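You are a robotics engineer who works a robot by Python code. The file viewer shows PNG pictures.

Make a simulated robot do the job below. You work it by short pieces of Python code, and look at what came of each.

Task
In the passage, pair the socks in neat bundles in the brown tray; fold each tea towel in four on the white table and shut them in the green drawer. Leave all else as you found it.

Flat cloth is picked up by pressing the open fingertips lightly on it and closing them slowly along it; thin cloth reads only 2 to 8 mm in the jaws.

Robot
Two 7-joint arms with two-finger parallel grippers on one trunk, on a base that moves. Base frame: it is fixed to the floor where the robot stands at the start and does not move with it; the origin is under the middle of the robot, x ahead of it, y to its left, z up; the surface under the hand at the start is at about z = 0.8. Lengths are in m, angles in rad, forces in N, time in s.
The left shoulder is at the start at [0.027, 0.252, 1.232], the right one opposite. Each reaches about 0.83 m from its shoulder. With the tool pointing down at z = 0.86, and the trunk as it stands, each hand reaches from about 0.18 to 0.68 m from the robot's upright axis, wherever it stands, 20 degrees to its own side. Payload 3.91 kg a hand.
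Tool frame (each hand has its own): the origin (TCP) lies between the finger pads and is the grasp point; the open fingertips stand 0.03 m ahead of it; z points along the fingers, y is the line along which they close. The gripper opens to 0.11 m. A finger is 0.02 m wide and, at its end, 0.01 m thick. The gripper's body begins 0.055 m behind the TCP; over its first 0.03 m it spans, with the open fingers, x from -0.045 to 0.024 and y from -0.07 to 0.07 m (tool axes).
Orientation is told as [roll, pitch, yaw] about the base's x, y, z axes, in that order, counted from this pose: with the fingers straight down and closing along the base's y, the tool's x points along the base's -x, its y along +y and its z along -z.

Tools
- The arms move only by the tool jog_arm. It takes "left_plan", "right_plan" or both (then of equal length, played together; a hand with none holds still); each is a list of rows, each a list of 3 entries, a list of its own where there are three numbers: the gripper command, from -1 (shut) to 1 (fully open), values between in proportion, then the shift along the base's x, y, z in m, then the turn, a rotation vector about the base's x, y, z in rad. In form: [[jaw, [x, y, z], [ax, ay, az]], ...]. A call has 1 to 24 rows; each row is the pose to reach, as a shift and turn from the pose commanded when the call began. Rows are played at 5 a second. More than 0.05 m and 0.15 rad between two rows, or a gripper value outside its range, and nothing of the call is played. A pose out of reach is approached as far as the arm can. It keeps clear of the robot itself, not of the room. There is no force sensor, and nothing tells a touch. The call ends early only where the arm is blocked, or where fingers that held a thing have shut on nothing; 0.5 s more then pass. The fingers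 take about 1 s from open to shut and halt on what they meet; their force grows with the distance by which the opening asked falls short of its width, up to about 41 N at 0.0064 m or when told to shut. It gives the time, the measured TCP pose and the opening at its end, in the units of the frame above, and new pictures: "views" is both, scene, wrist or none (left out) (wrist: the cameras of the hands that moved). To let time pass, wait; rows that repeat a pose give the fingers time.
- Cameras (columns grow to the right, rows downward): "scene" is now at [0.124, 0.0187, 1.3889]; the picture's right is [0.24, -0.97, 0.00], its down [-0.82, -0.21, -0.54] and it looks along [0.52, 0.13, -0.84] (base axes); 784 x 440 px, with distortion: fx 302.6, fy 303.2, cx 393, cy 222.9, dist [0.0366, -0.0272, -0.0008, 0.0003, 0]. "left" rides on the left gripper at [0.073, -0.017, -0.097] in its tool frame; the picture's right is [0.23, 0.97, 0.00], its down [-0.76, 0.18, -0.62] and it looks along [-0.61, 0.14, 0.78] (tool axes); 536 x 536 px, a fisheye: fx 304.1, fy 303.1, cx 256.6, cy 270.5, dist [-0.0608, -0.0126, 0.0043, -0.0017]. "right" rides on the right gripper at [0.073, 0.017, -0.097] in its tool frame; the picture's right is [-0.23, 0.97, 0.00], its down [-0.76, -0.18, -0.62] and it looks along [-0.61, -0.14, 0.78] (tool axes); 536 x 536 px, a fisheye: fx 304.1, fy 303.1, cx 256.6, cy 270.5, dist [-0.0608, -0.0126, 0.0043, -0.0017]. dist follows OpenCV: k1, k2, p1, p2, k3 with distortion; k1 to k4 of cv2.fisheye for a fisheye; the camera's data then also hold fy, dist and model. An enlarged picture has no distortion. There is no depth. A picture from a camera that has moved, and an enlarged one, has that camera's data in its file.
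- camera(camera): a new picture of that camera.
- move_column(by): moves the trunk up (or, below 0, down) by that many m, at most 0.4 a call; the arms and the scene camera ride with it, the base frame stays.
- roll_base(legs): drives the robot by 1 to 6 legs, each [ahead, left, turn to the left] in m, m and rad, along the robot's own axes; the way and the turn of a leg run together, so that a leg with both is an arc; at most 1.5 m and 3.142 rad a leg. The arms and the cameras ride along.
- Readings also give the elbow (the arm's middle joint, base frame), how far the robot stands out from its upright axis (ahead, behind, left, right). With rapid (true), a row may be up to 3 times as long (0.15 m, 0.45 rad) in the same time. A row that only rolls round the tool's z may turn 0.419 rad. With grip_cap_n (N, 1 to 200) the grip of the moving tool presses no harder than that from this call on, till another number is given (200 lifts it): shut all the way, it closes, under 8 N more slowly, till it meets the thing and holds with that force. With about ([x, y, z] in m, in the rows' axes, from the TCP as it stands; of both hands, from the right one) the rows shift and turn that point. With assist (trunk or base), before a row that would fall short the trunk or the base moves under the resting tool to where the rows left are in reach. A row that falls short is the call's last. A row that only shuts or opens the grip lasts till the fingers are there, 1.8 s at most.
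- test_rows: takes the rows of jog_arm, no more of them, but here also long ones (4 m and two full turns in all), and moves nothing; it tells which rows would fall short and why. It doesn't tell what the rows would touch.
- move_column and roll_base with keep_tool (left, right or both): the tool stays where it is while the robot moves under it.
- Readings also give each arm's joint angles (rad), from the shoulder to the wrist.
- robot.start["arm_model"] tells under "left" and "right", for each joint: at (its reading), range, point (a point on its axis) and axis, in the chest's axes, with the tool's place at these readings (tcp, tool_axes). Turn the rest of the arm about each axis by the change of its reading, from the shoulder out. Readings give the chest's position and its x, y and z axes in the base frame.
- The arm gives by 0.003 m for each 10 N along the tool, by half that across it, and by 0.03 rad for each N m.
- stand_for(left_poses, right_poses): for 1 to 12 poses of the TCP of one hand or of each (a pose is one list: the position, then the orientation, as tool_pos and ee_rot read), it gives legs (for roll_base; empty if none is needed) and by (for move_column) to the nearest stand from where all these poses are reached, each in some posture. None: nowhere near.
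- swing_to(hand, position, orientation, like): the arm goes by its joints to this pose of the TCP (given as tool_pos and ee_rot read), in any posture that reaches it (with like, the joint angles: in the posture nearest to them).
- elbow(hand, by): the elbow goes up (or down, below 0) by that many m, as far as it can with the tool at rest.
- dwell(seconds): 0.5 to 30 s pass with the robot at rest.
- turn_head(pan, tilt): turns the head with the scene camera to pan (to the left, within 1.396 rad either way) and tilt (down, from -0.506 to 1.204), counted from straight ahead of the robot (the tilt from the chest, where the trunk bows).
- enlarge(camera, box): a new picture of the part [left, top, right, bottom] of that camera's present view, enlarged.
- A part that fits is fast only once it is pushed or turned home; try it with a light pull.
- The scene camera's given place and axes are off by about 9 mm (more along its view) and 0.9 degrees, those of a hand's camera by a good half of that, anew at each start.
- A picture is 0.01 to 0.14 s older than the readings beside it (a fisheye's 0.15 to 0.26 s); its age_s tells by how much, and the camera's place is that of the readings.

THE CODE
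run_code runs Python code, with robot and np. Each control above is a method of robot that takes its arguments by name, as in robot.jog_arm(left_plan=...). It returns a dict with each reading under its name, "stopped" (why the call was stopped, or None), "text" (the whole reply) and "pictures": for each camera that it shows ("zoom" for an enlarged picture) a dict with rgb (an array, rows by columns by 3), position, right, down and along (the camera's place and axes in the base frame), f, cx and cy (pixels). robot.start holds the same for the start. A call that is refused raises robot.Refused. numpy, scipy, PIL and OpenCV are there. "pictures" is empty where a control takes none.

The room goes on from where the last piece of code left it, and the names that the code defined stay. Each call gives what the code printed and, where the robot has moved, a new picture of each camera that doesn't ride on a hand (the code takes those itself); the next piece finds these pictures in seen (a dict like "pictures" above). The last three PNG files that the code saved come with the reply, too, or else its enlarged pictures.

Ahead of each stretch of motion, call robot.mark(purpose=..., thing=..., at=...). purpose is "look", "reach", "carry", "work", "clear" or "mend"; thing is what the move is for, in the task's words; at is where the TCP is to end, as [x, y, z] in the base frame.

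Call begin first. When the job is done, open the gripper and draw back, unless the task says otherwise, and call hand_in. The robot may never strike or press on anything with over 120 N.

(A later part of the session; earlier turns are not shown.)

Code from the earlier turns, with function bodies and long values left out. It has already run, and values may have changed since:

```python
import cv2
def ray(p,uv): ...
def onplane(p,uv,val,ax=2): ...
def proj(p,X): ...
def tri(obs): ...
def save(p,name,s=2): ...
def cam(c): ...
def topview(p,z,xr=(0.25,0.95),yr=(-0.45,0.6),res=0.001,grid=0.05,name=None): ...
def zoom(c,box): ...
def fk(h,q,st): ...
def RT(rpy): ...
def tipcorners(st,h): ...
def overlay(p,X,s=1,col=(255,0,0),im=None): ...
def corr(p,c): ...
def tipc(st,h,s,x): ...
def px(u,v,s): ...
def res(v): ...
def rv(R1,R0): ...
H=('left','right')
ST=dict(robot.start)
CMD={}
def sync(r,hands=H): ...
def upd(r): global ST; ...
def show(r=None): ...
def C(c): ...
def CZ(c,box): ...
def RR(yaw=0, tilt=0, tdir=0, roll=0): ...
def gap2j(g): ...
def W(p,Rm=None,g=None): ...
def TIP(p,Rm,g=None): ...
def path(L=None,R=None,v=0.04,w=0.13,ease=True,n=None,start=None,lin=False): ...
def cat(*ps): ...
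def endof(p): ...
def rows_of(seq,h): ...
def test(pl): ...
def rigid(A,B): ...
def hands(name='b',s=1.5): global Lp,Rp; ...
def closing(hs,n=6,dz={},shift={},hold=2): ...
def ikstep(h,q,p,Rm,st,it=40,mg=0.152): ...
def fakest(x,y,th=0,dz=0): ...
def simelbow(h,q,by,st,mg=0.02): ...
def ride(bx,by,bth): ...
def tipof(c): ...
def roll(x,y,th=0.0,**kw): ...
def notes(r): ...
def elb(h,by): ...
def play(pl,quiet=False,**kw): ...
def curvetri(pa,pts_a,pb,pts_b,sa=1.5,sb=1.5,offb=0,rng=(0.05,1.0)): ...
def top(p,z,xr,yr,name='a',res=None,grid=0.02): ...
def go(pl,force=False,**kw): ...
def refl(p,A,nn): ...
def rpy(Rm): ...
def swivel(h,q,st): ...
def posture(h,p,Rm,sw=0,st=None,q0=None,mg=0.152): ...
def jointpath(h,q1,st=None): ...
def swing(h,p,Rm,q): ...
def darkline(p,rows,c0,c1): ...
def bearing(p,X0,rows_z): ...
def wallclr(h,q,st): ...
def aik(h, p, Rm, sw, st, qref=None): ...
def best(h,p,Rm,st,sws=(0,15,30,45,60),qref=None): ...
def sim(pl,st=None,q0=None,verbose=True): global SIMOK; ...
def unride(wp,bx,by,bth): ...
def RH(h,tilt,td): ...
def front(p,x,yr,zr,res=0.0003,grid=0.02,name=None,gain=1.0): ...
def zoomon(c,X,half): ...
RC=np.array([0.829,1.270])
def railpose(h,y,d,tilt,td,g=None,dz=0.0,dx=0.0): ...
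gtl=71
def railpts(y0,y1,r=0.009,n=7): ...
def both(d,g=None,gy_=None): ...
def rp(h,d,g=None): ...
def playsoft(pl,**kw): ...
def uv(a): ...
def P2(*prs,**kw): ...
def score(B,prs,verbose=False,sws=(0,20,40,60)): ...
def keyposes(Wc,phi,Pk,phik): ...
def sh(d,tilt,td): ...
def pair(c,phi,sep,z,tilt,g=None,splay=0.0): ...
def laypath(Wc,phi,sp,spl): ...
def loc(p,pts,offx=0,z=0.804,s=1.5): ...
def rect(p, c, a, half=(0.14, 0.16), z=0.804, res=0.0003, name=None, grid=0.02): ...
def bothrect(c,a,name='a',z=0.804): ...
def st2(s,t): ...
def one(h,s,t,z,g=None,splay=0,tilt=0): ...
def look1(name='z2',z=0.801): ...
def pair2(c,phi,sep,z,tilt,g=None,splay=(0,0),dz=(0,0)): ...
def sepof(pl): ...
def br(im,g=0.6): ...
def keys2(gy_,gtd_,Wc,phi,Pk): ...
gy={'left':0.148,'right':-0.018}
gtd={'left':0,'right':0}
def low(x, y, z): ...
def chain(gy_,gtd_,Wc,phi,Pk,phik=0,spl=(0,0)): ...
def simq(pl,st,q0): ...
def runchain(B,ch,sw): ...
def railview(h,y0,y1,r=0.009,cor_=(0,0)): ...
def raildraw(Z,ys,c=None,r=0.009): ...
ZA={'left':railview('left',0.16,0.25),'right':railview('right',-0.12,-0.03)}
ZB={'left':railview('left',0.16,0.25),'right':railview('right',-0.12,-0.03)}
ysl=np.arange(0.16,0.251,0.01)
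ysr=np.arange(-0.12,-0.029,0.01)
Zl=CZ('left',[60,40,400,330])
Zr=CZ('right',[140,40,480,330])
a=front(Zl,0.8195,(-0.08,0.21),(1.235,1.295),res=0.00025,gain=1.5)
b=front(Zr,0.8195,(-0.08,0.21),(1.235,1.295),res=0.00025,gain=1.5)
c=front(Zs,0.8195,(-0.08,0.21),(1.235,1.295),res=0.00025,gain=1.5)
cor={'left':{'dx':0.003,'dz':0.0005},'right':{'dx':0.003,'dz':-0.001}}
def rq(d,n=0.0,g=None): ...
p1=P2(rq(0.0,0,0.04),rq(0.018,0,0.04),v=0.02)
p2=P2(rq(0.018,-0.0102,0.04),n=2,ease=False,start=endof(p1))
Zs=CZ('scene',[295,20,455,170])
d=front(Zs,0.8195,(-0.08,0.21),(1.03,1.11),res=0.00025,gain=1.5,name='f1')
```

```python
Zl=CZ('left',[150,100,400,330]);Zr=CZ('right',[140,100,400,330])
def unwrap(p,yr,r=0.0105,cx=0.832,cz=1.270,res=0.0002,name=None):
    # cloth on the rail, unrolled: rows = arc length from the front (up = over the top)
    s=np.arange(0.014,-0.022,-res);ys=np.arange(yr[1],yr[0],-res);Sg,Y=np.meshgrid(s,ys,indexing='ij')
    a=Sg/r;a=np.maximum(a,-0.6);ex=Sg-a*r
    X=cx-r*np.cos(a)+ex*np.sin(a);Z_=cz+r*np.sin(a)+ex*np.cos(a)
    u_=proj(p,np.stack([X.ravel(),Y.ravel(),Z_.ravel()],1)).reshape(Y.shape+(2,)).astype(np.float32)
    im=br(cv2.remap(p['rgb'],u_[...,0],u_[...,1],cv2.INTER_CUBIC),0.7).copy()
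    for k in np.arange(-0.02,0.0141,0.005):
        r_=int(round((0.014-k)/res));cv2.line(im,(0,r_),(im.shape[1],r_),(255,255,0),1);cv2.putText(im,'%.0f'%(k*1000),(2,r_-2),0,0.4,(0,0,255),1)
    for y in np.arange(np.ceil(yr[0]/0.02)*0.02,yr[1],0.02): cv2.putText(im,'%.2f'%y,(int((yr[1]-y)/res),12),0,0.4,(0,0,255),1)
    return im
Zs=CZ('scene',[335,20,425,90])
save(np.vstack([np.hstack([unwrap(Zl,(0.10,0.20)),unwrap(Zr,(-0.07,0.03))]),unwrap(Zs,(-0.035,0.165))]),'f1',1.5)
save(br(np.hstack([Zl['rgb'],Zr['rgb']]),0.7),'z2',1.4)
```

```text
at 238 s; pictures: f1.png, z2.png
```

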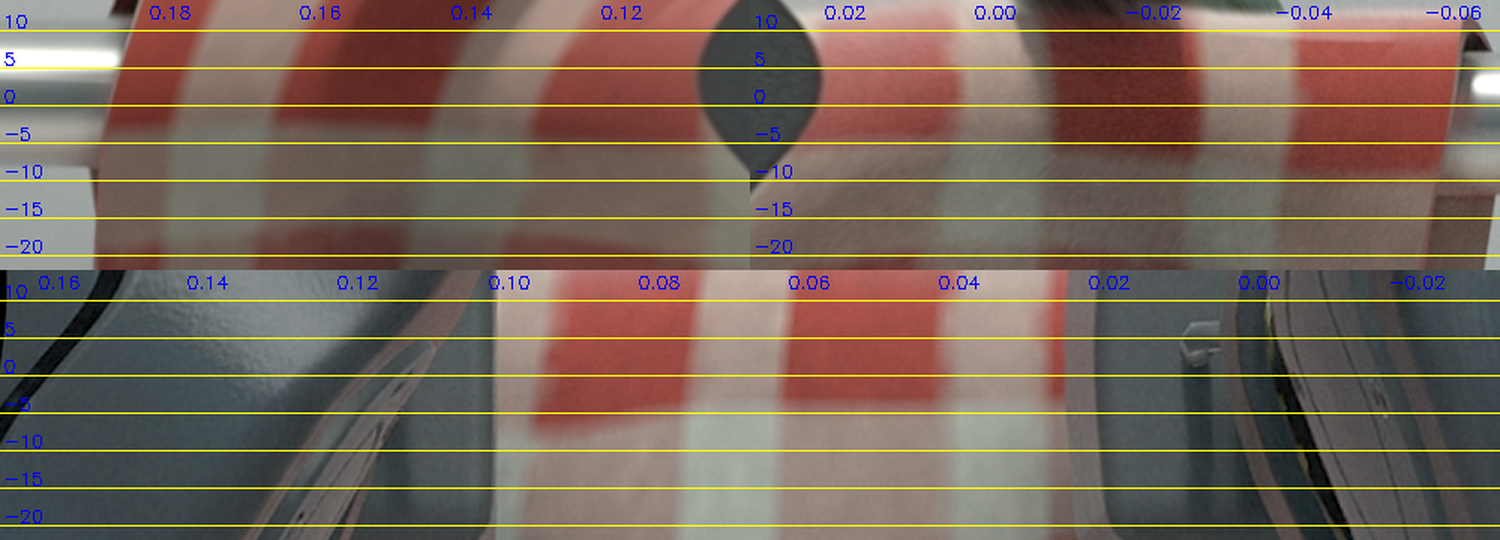

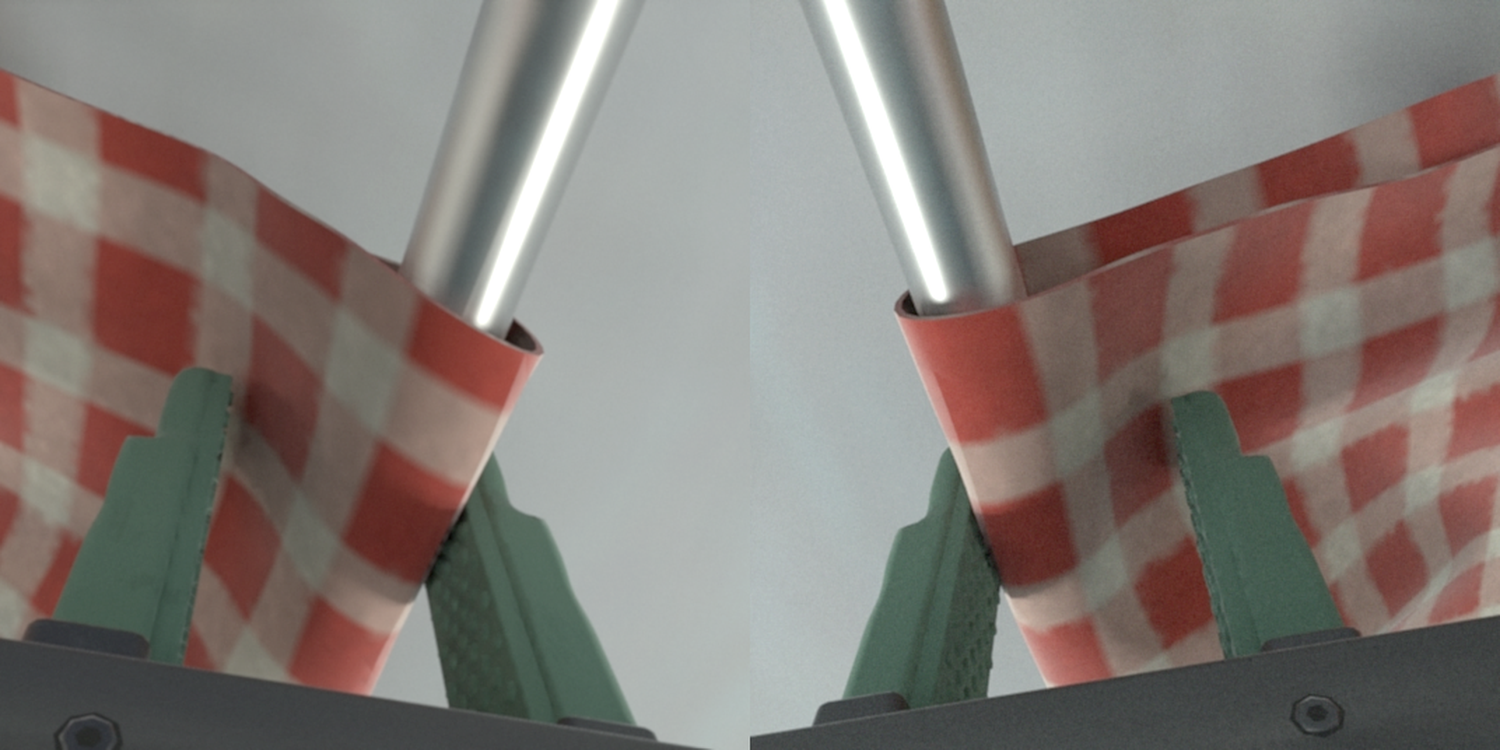

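```python
robot.mark(purpose='reach',thing='red tea towel',at=[float(x) for x in rq(0.017)['right'][0]])
pl={h:[] for h in H}
for g,n in [(0.035,-0.0078),(0.030,-0.0053),(0.025,-0.0026),(0.020,-0.0005)]:
    o=rq(0.0175,n)
    for h in H: pl[h].append((o[h][0],o[h][1],gap2j(g)))
o=rq(0.0175,0)
for h in H: pl[h].append((o[h][0],o[h][1],-1))
play(pl,grip_cap_n=12)
hands('h')
```

```text
t 239.9 stopped None base [0.0752, 0.1012, -0.095] out [0.79, 0.28, 0.33, 0.32] chest [0.0568, 0.1011, 1.2614]
  left [0.8194, 0.1478, 1.2747] [1.241, -0.002, -1.565] gap 0.0214 elb [0.428, 0.3209, 1.195] q [1.438, 0.066, -0.702, 1.07, 0.026, -1.143, -0.852]
  right [0.8188, -0.0185, 1.2729] [-1.238, 0.002, 1.571] gap 0.0216 elb [0.377, -0.1029, 1.1957] q [1.414, -0.216, -0.297, 0.862, -0.129, -0.951, -1.218]
   err left [-0.0008 -0.0002  0.0001] [-0.002 -0.002  0.006]
   err right [-0.0014 -0.0005 -0.0002] [-0.002  0.001  0.   ]
at 240 s; pictures: scene, h.png
```

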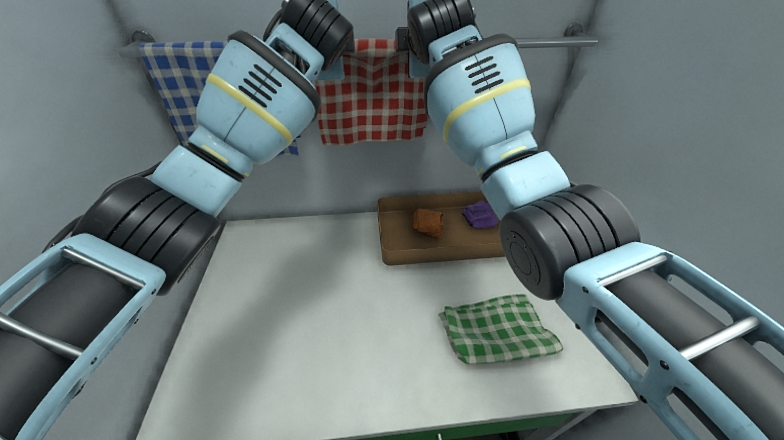

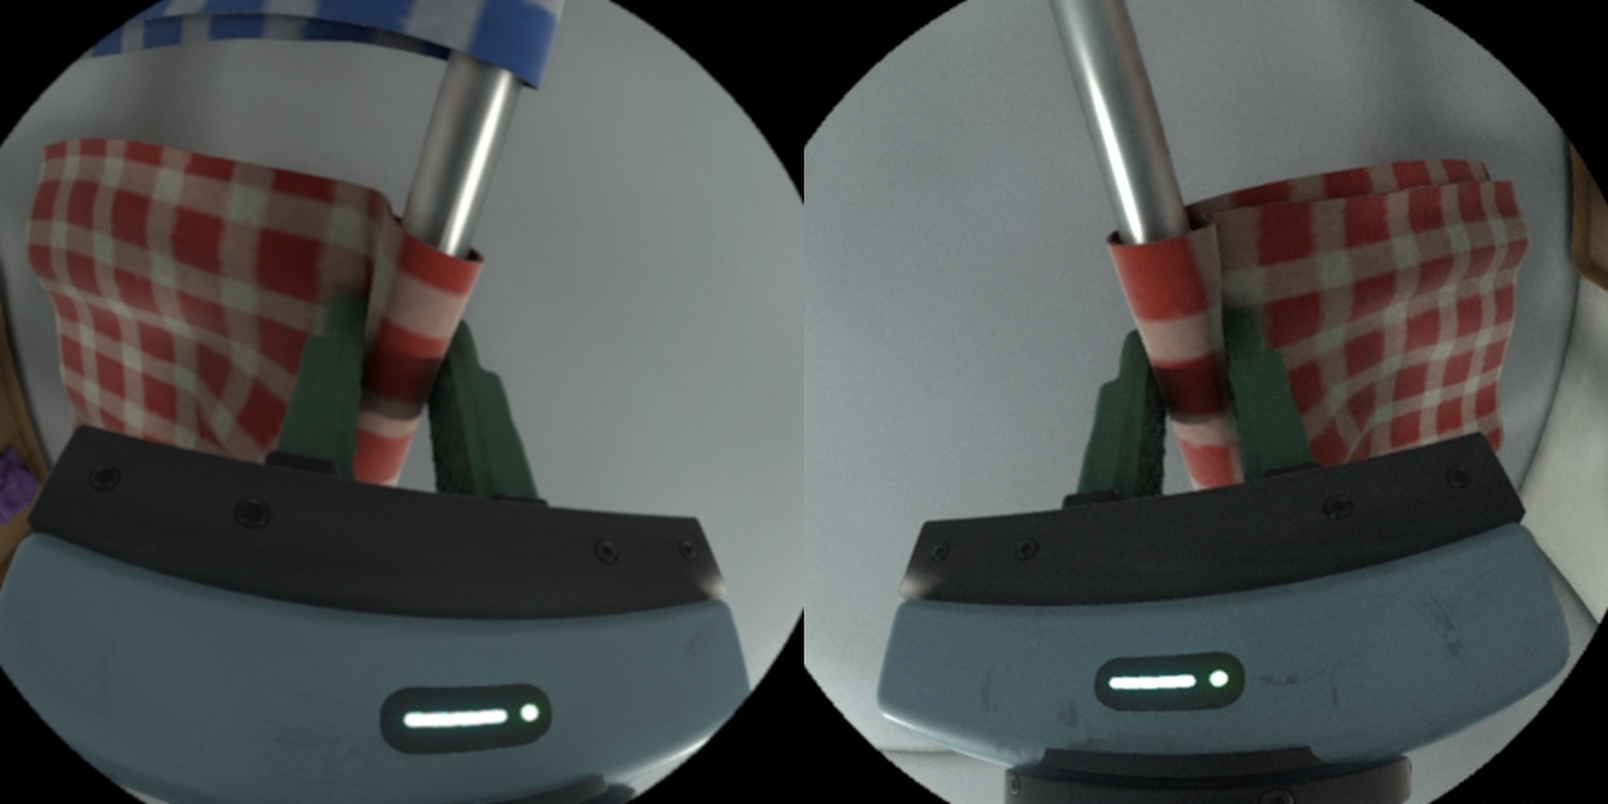

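```python
robot.mark(purpose='carry',thing='red tea towel',at=[float(x) for x in rq(-0.016)['right'][0]])
ds=list(np.linspace(0.0175,0.006,5)[1:])+list(np.linspace(0.006,-0.016,15)[1:])
pl={h:[(rq(d)[h][0],rq(d)[h][1],-1) for d in ds] for h in H}
playsoft(pl,grip_cap_n=12)
hands('h')
```

```text
t 244.0 stopped None base [0.0753, 0.1012, -0.095] out [0.76, 0.28, 0.34, 0.32] chest [0.0567, 0.1011, 1.2616]
  left [0.7877, 0.1469, 1.2859] [1.239, -0.002, -1.569] gap 0.0025 elb [0.426, 0.333, 1.1831] q [1.398, 0.101, -0.698, 1.253, 0.03, -1.272, -0.85]
  right [0.7877, -0.0185, 1.2832] [-1.238, 0.002, 1.573] gap 0.0023 elb [0.3709, -0.1071, 1.1691] q [1.328, -0.199, -0.311, 1.093, -0.127, -1.098, -1.239]
   err left [-0.0008 -0.0011  0.0004] [-0.002  0.     0.002]
   err right [-0.0008 -0.0005 -0.0008] [-0.002  0.001  0.002]
at 244 s; pictures: scene, h.png
```

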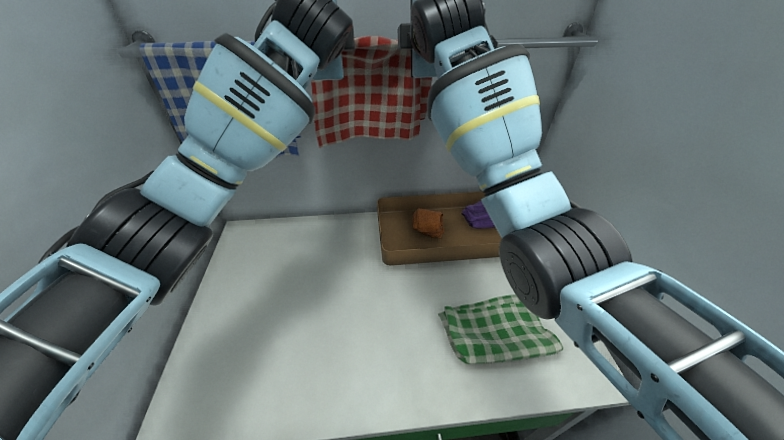

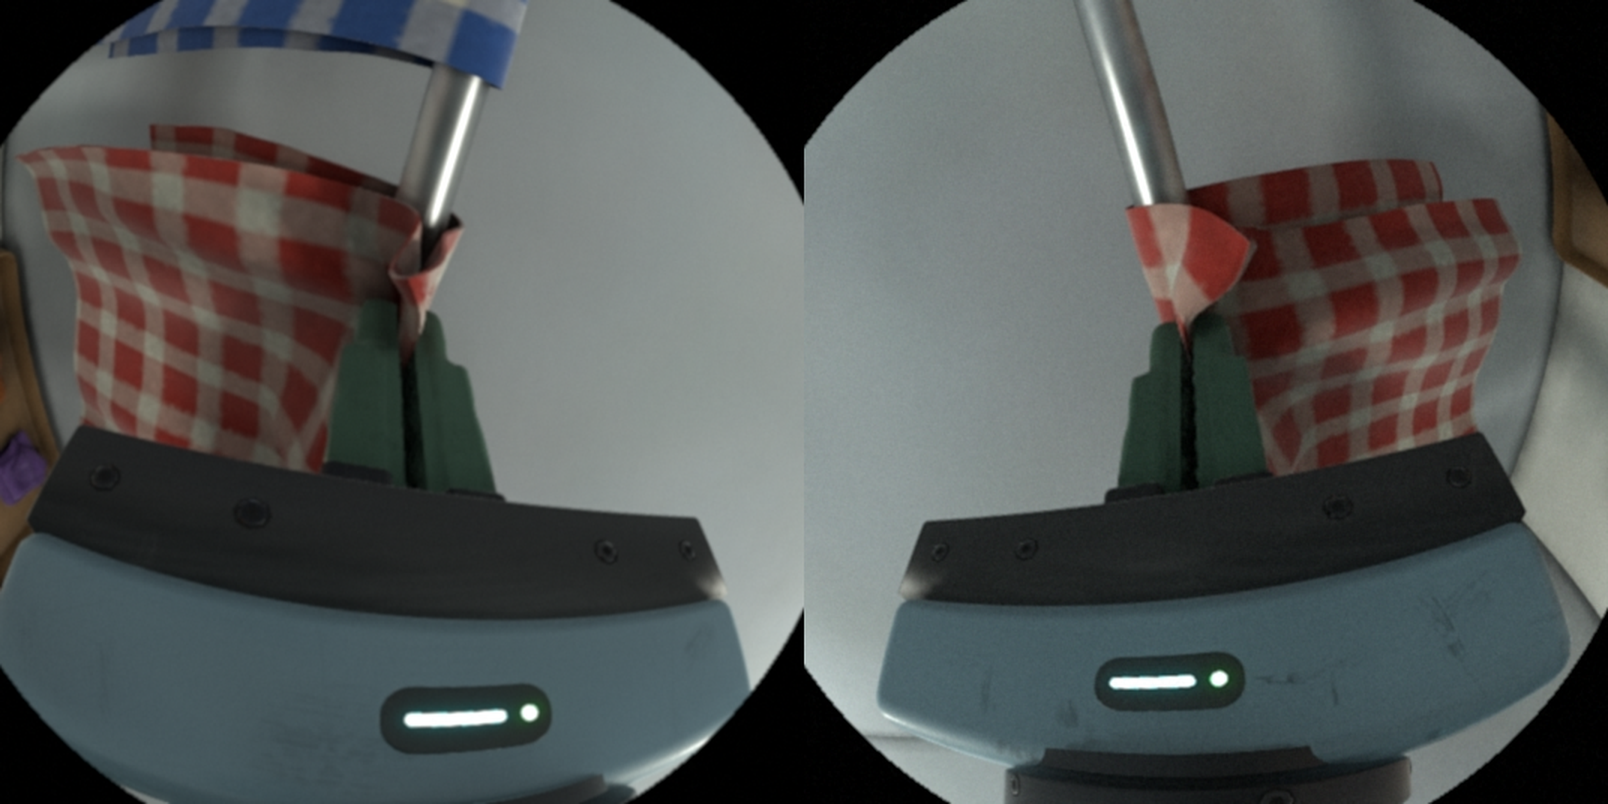

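```python
def liftoff(dy=(0.002,-0.002),tl=(73,81,88)):
    ks=[]
    for (dx,dz),t_,f in zip([(-0.02,0.025),(-0.06,0.12),(-0.118,0.172)],tl,(0.3,0.7,1)):
        ks.append({h:TIP(tipof(CMD[h])+[dx,f*dy[i],dz],RH(h,t_,gtd[h])) for i,h in enumerate(('left','right'))})
    return ks
ks=liftoff()
pl=P2(*ks,v=0.022)
robot.mark(purpose='carry',thing='red tea towel',at=[float(x) for x in ks[-1]['right'][0]])
go(pl,grip_cap_n=200)
hands('h')
```

```text
sim left n 11 wall clr 0.114 @ 10 elb y 0.337 0.349 zmin 1.182 maxerr 0.0002 q2min 0.11 q [ 1.52  0.15 -0.68  1.69 -0.05 -1.54 -0.87]
 sim right n 11 wall clr 0.184 @ 0 elb y -0.111 -0.108 zmin 1.163 maxerr 0.0001 q2min -0.2 q [ 1.36 -0.19 -0.33  1.61 -0.18 -1.35 -1.27]
t 247.3 stopped None base [0.0752, 0.1012, -0.095] out [0.64, 0.28, 0.35, 0.32] chest [0.0571, 0.1011, 1.2617]
  left [0.6689, 0.1494, 1.4494] [1.534, -0.001, -1.566] gap 0.0025 elb [0.4332, 0.347, 1.224] q [1.522, 0.143, -0.682, 1.682, -0.054, -1.55, -0.869]
  right [0.6683, -0.0206, 1.4472] [-1.538, -0.002, 1.572] gap 0.0023 elb [0.376, -0.124, 1.181] q [1.37, -0.145, -0.368, 1.616, -0.145, -1.36, -1.227]
   err left [ 0.     -0.0006  0.0006] [-0.001  0.002  0.005]
   err right [-0.0006 -0.0006 -0.0001] [ 0.002 -0.002  0.001]
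at 247 s; pictures: scene, h.png
```

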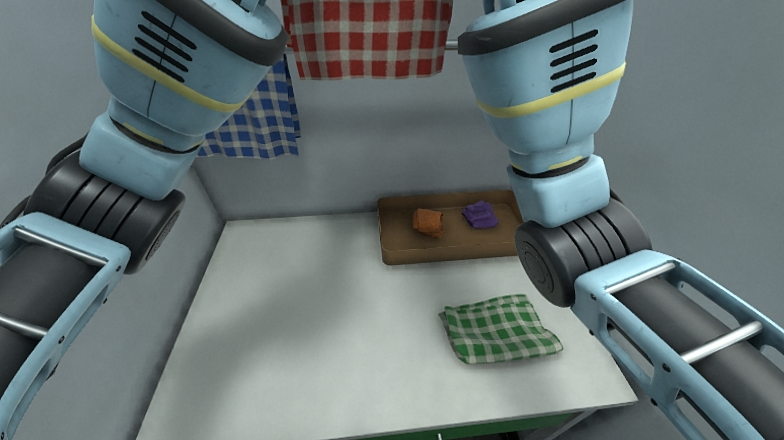

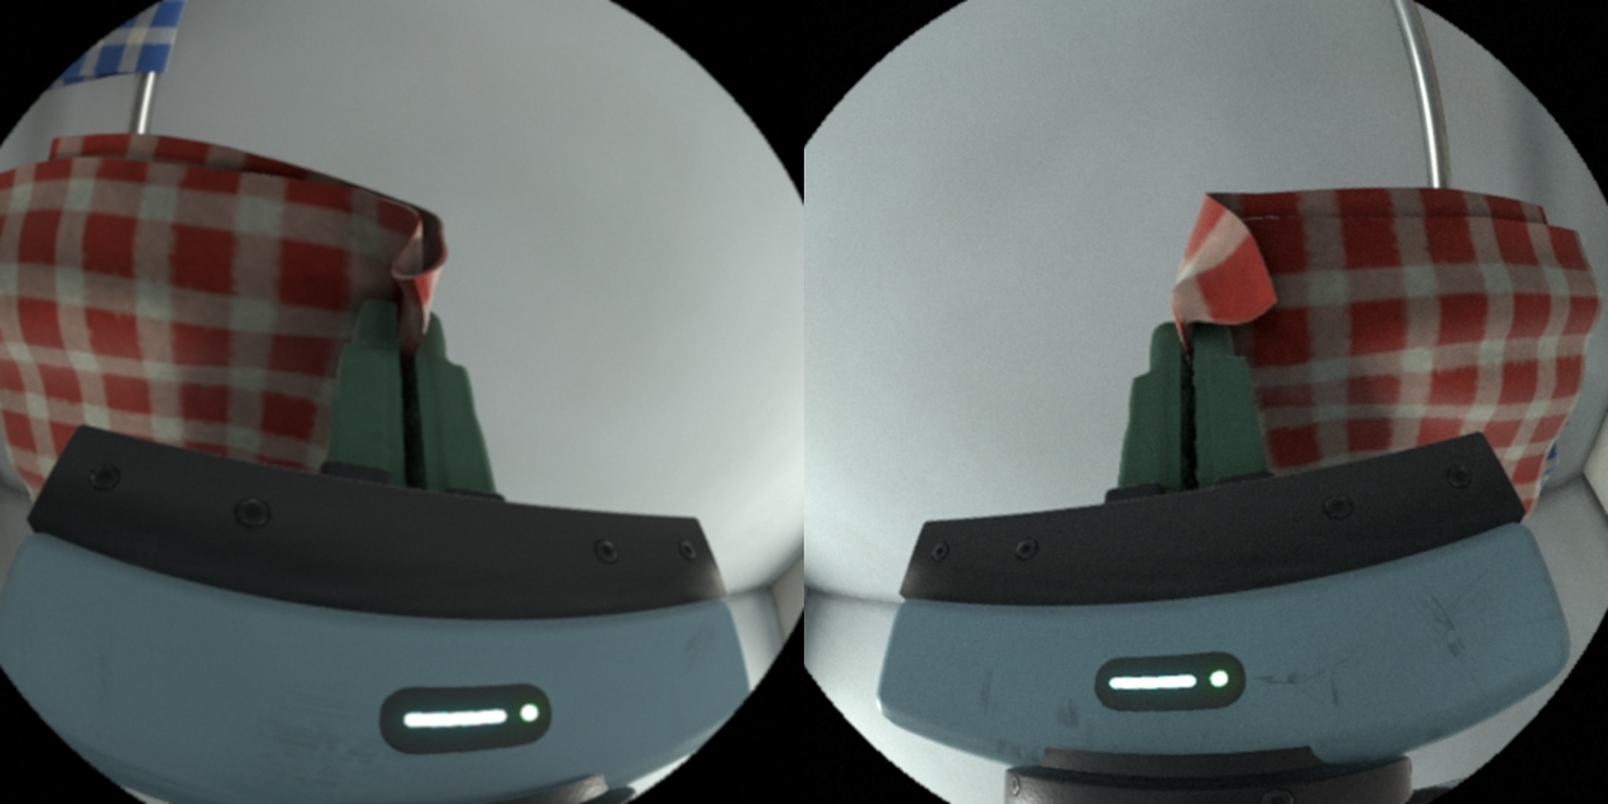

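```python
Wc=np.array([0.575,0.172]);phi=48;u_=uv(phi);sp=0.171;spl=(0,0)
def lay2(Wc,phi,sp,spl=(0,0),end=-0.082):
    u=uv(phi)
    return [pair(Wc+0.128*u,phi,sp,1.03,68,splay=spl)],[pair(Wc+0.108*u,phi,sp,0.985,64,splay=spl),pair(Wc+0.035*u,phi,sp,0.91,56,splay=spl),pair(Wc-0.03*u,phi,sp,0.848,48,splay=spl),pair(Wc+(end+0.016)*u,phi,sp,0.82,45,splay=spl),pair(Wc+end*u,phi,sp,0.814,45,splay=spl)]
a,b=lay2(Wc,phi,sp,spl)
m1=pair((0.675,0.12),14,sp,1.37,83);m2=pair((0.665,0.215),36,sp,1.19,75)
pA=P2(m1,m2,*a,v=0.04);pB=P2(*b,v=0.022,start=endof(pA))
sim(cat(pA,pB));print(sepof(cat(pA,pB)))
robot.mark(purpose='carry',thing='red tea towel',at=[float(x) for x in b[-1]['right'][0]])
go(pA)
hands('h')
```

```text
sim left n 28 wall clr 0.101 @ 1 elb y 0.269 0.362 zmin 0.936 maxerr 0.0002 q2min -0.18 q [ 0.18 -0.18 -0.68  1.62 -0.9  -1.74 -0.12]
 sim right n 28 wall clr 0.106 @ 27 elb y -0.218 -0.097 zmin 0.974 maxerr 0.0002 q2min -0.19 q [ 0.59  0.21 -0.74  1.43  0.69 -0.89 -1.91]
[0.17   0.1708 0.171  0.1701 0.1697 0.1699 0.1705 0.171  0.1711 0.1714
 0.1716 0.1713 0.171  0.171  0.171  0.171  0.171  0.171  0.171  0.171
 0.171  0.171  0.171  0.171  0.171  0.171  0.171  0.171 ]
 sim left n 13 wall clr 0.101 @ 1 elb y 0.322 0.362 zmin 0.963 maxerr 0.0002 q2min 0.04 q [ 0.53  0.09 -0.53  1.88 -0.93 -1.8  -0.56]
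 sim right n 13 wall clr 0.184 @ 0 elb y -0.122 -0.097 zmin 1.066 maxerr 0.0 q2min -0.19 q [ 1.01 -0.19 -0.66  0.98  0.81 -0.66 -2.  ]
t 250.5 stopped None base [0.0752, 0.1011, -0.095] out [0.64, 0.28, 0.31, 0.32] chest [0.0566, 0.101, 1.262]
  left [0.5783, 0.3039, 1.0411] [1.19, -0.001, -0.728] gap 0.0025 elb [0.241, 0.3241, 0.958] q [0.483, 0.002, -0.445, 1.871, -1.012, -1.709, -0.611]
  right [0.7045, 0.1885, 1.0403] [-1.196, 0.0, 2.408] gap 0.0023 elb [0.3219, -0.0981, 1.07] q [0.998, -0.185, -0.658, 0.983, 0.819, -0.648, -2.016]
   err left [-0.0002  0.0002 -0.0001] [ 0.002 -0.003  0.005]
   err right [-0.0011 -0.0007 -0.0009] [ 0.007 -0.006 -0.001]
at 251 s; pictures: scene, h.png
```

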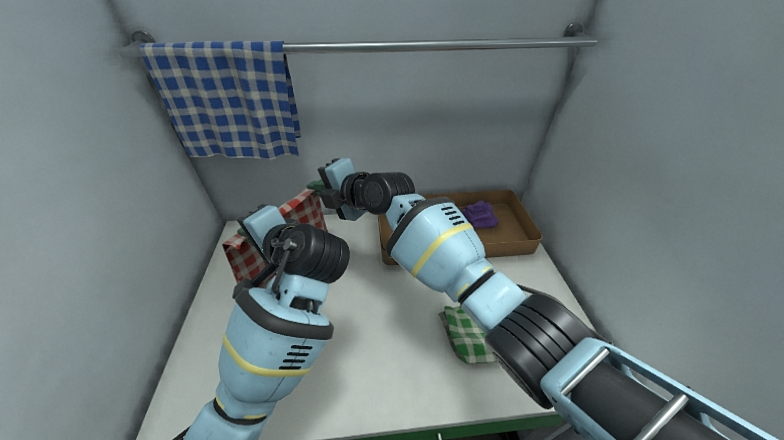

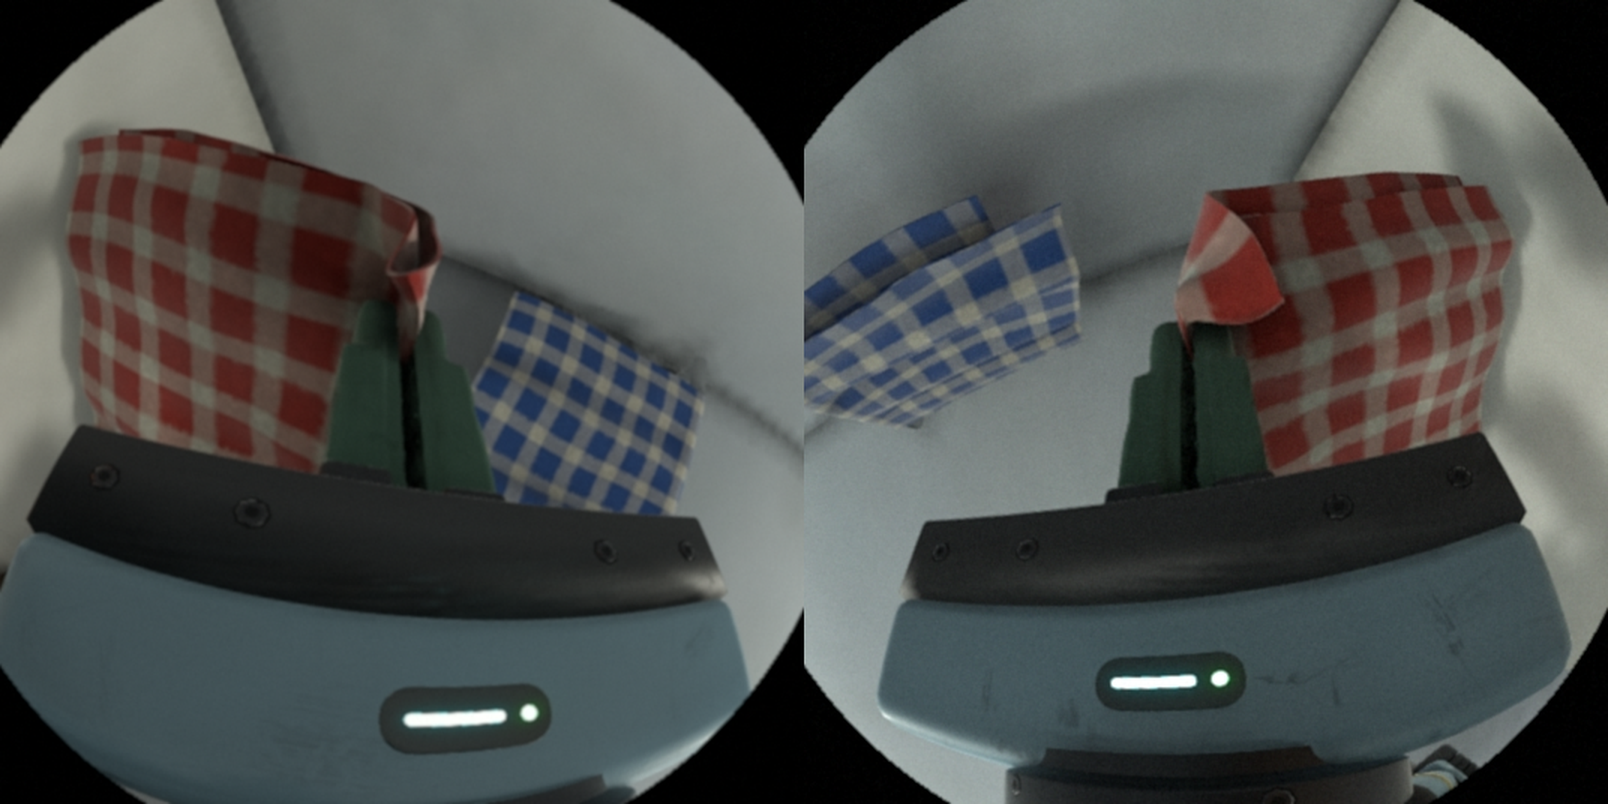

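```python
pB=P2(*b,v=0.022)
go(pB)
hands('h')
Zs=CZ('scene',[190,220,420,400]);save(Zs,'zs',1.3)
```

```text
sim left n 15 wall clr 0.125 @ 0 elb y 0.251 0.323 zmin 0.938 maxerr 0.0002 q2min -0.24 q [ 0.13 -0.24 -0.61  1.62 -0.99 -1.67 -0.17]
 sim right n 15 wall clr 0.106 @ 14 elb y -0.218 -0.099 zmin 0.974 maxerr 0.0002 q2min -0.18 q [ 0.58  0.21 -0.74  1.42  0.7  -0.89 -1.91]
t 255.3 stopped None base [0.0752, 0.1012, -0.095] out [0.52, 0.28, 0.32, 0.38] chest [0.0571, 0.1012, 1.2613]
  left [0.4416, 0.1521, 0.8356] [0.789, 0.003, -0.728] gap 0.0025 elb [0.186, 0.3099, 0.9379] q [0.34, -0.026, -0.897, 1.616, -0.653, -1.915, 0.058]
  right [0.5668, 0.038, 0.8345] [-0.79, 0.002, 2.412] gap 0.0023 elb [0.2101, -0.2181, 0.971] q [0.574, 0.213, -0.726, 1.438, 0.691, -0.892, -1.922]
   err left [-0.0008 -0.0004  0.0004] [ 0.005 -0.     0.005]
   err right [-0.0027 -0.0001 -0.0007] [ 0.002 -0.005  0.003]
at 255 s; pictures: scene, h.png, zs.png
```

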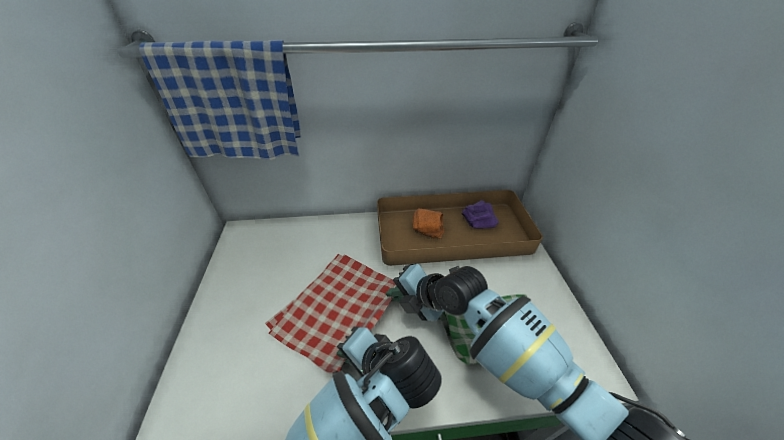

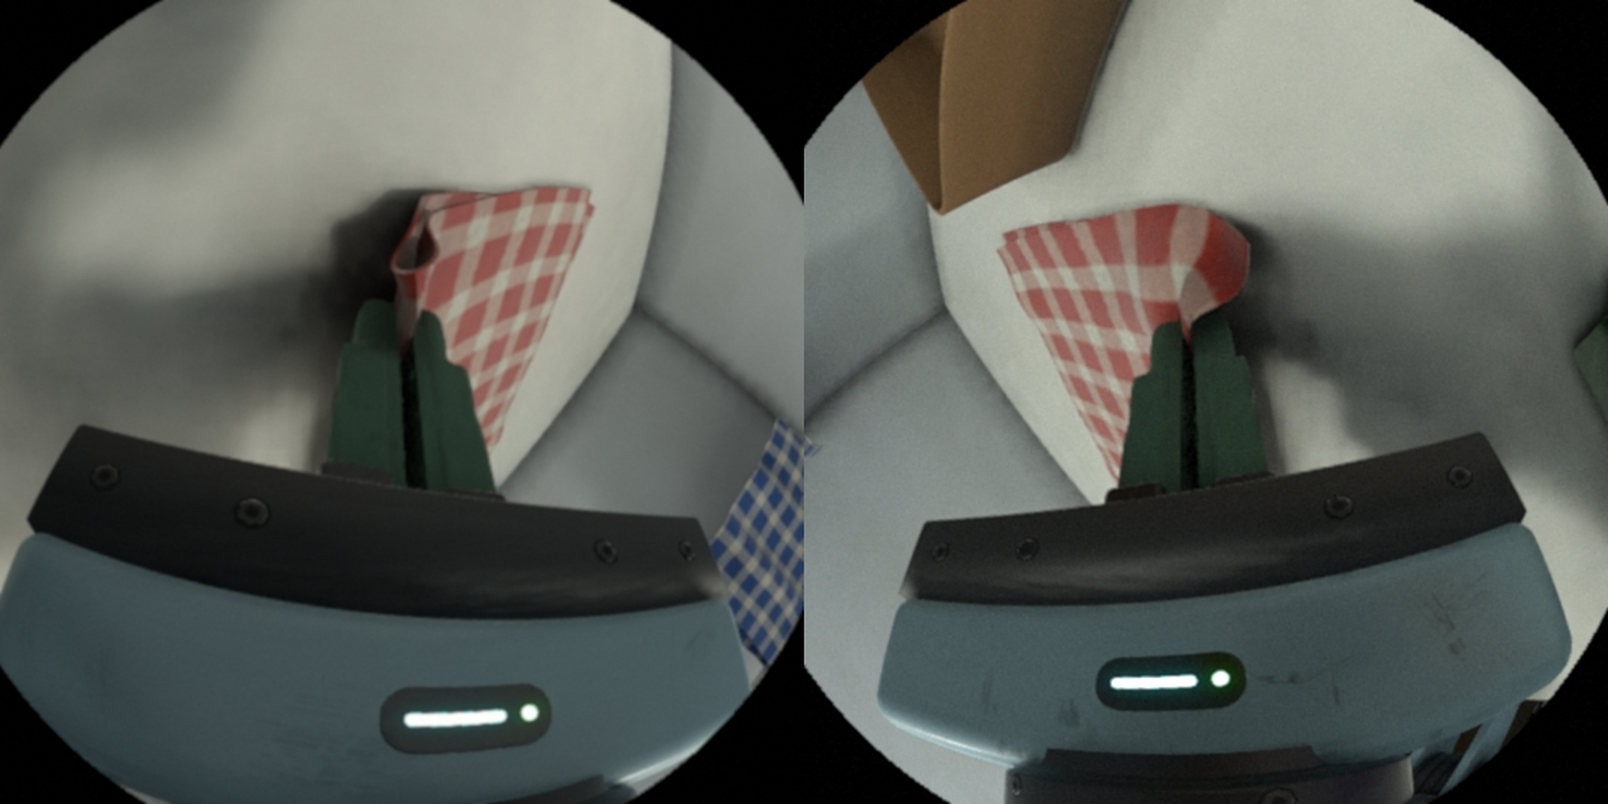

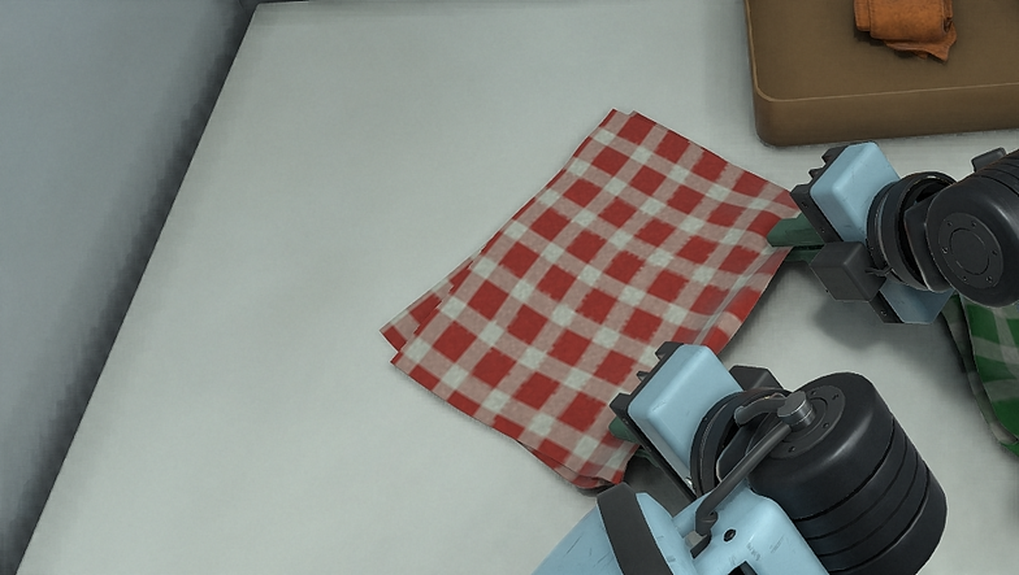

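```python
Zs=CZ('scene',[255,245,405,385])
rect(Zs,Wc,phi,z=0.802,name='br')
Zs=CZ('scene',[258,248,358,338]);save(br(Zs['rgb'],0.8),'zs',1.5)
```

```text
at 255 s; pictures: br.png, zs.png
```

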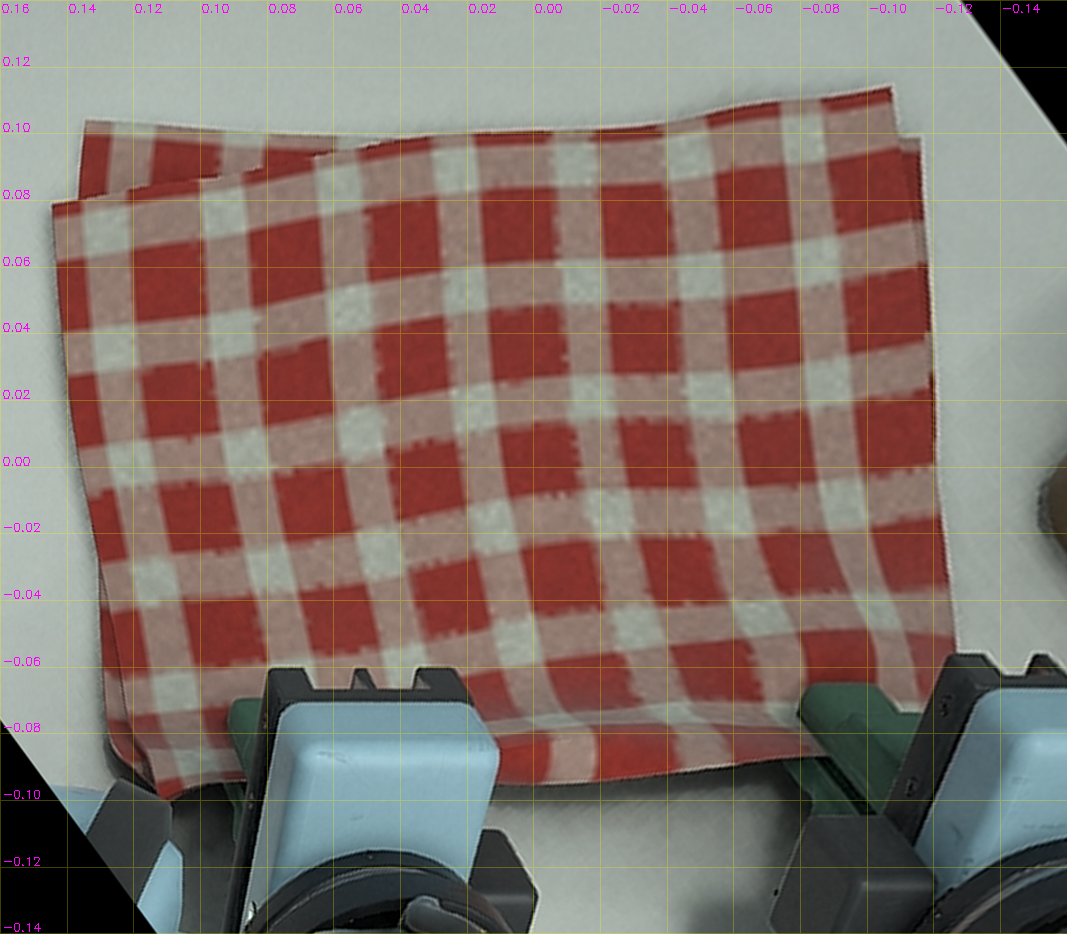

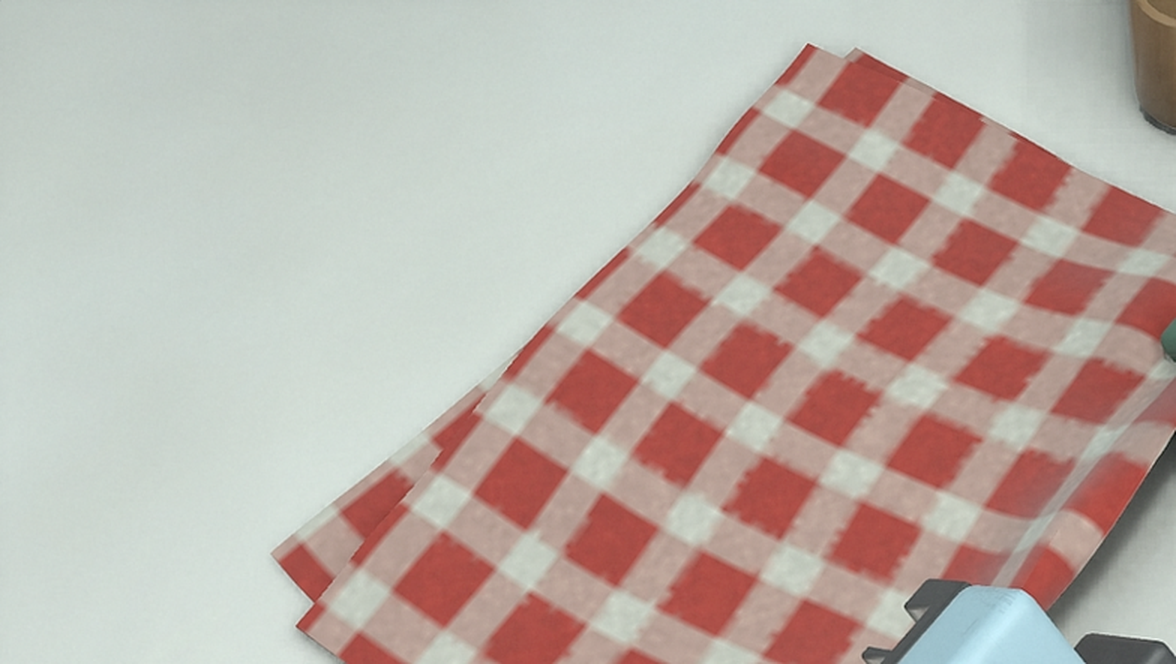

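```python
def st3(s,t): return Wc+s*uv(phi)+t*uv(phi+90)
def hp(h,s,t,z,tilt=0,g=None,splay=0,yaw=0):
    return pair(st3(s,t),phi+yaw,0.0,z,tilt,g,splay=splay)[h]
tr=tipof(CMD['right']);print((tr[:2]-Wc)@uv(phi),(tr[:2]-Wc)@uv(phi+90),tr[2])
R1=hp('right',-0.084,-0.0855,0.819,45,0.022)
R2=hp('right',-0.112,-0.088,0.834,42,0.026)
R3=hp('right',-0.105,-0.075,0.865,22,0.03)
R4=hp('right',-0.062,-0.05,0.84,3,0.03)
p1=path(R=[R1],n=3,ease=False);p2=path(R=[R2,R3,R4],v=0.025,start=endof(p1))
p3=path(R=[hp('right',-0.062,-0.05,0.8,0,0.03)],start=endof(p2))
sim(cat(p1,p2,p3))
robot.mark(purpose='mend',thing='red tea towel',at=[float(x) for x in R4[0]])
go(cat(p1,p2))
Zs=CZ('scene',[255,245,405,385])
rect(Zs,Wc,phi,z=0.802,name='br')
hands('h')
```

```text
-0.08200000000000006 -0.08549999999999996 0.8139999999999998
 sim right n 13 wall clr 0.085 @ 4 elb y -0.239 -0.08 zmin 0.972 maxerr 0.0001 q2min -0.22 q [ 1.02 -0.22 -0.93  0.72  0.58 -1.49 -1.75]
 sim right n 11 wall clr 0.085 @ 4 elb y -0.239 -0.106 zmin 0.972 maxerr 0.0001 q2min -0.14 q [ 1.   -0.14 -0.91  0.96  0.59 -1.59 -1.69]
t 257.9 stopped None base [0.0752, 0.1012, -0.095] out [0.56, 0.28, 0.32, 0.31] chest [0.057, 0.1011, 1.2614]
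  left [0.442, 0.1527, 0.8361] [0.786, 0.0, -0.733] gap 0.0025 elb [0.186, 0.3108, 0.9381] q [0.339, -0.023, -0.895, 1.623, -0.649, -1.911, 0.054]
  right [0.569, 0.0908, 0.8703] [-0.052, 0.0, 2.409] gap 0.0293 elb [0.3201, -0.108, 1.0629] q [1.0, -0.138, -0.925, 0.963, 0.6, -1.59, -1.686]
   err right [-0.0006 -0.0005  0.0003] [-0.  0.  0.]
at 258 s; pictures: scene, br.png, h.png
```

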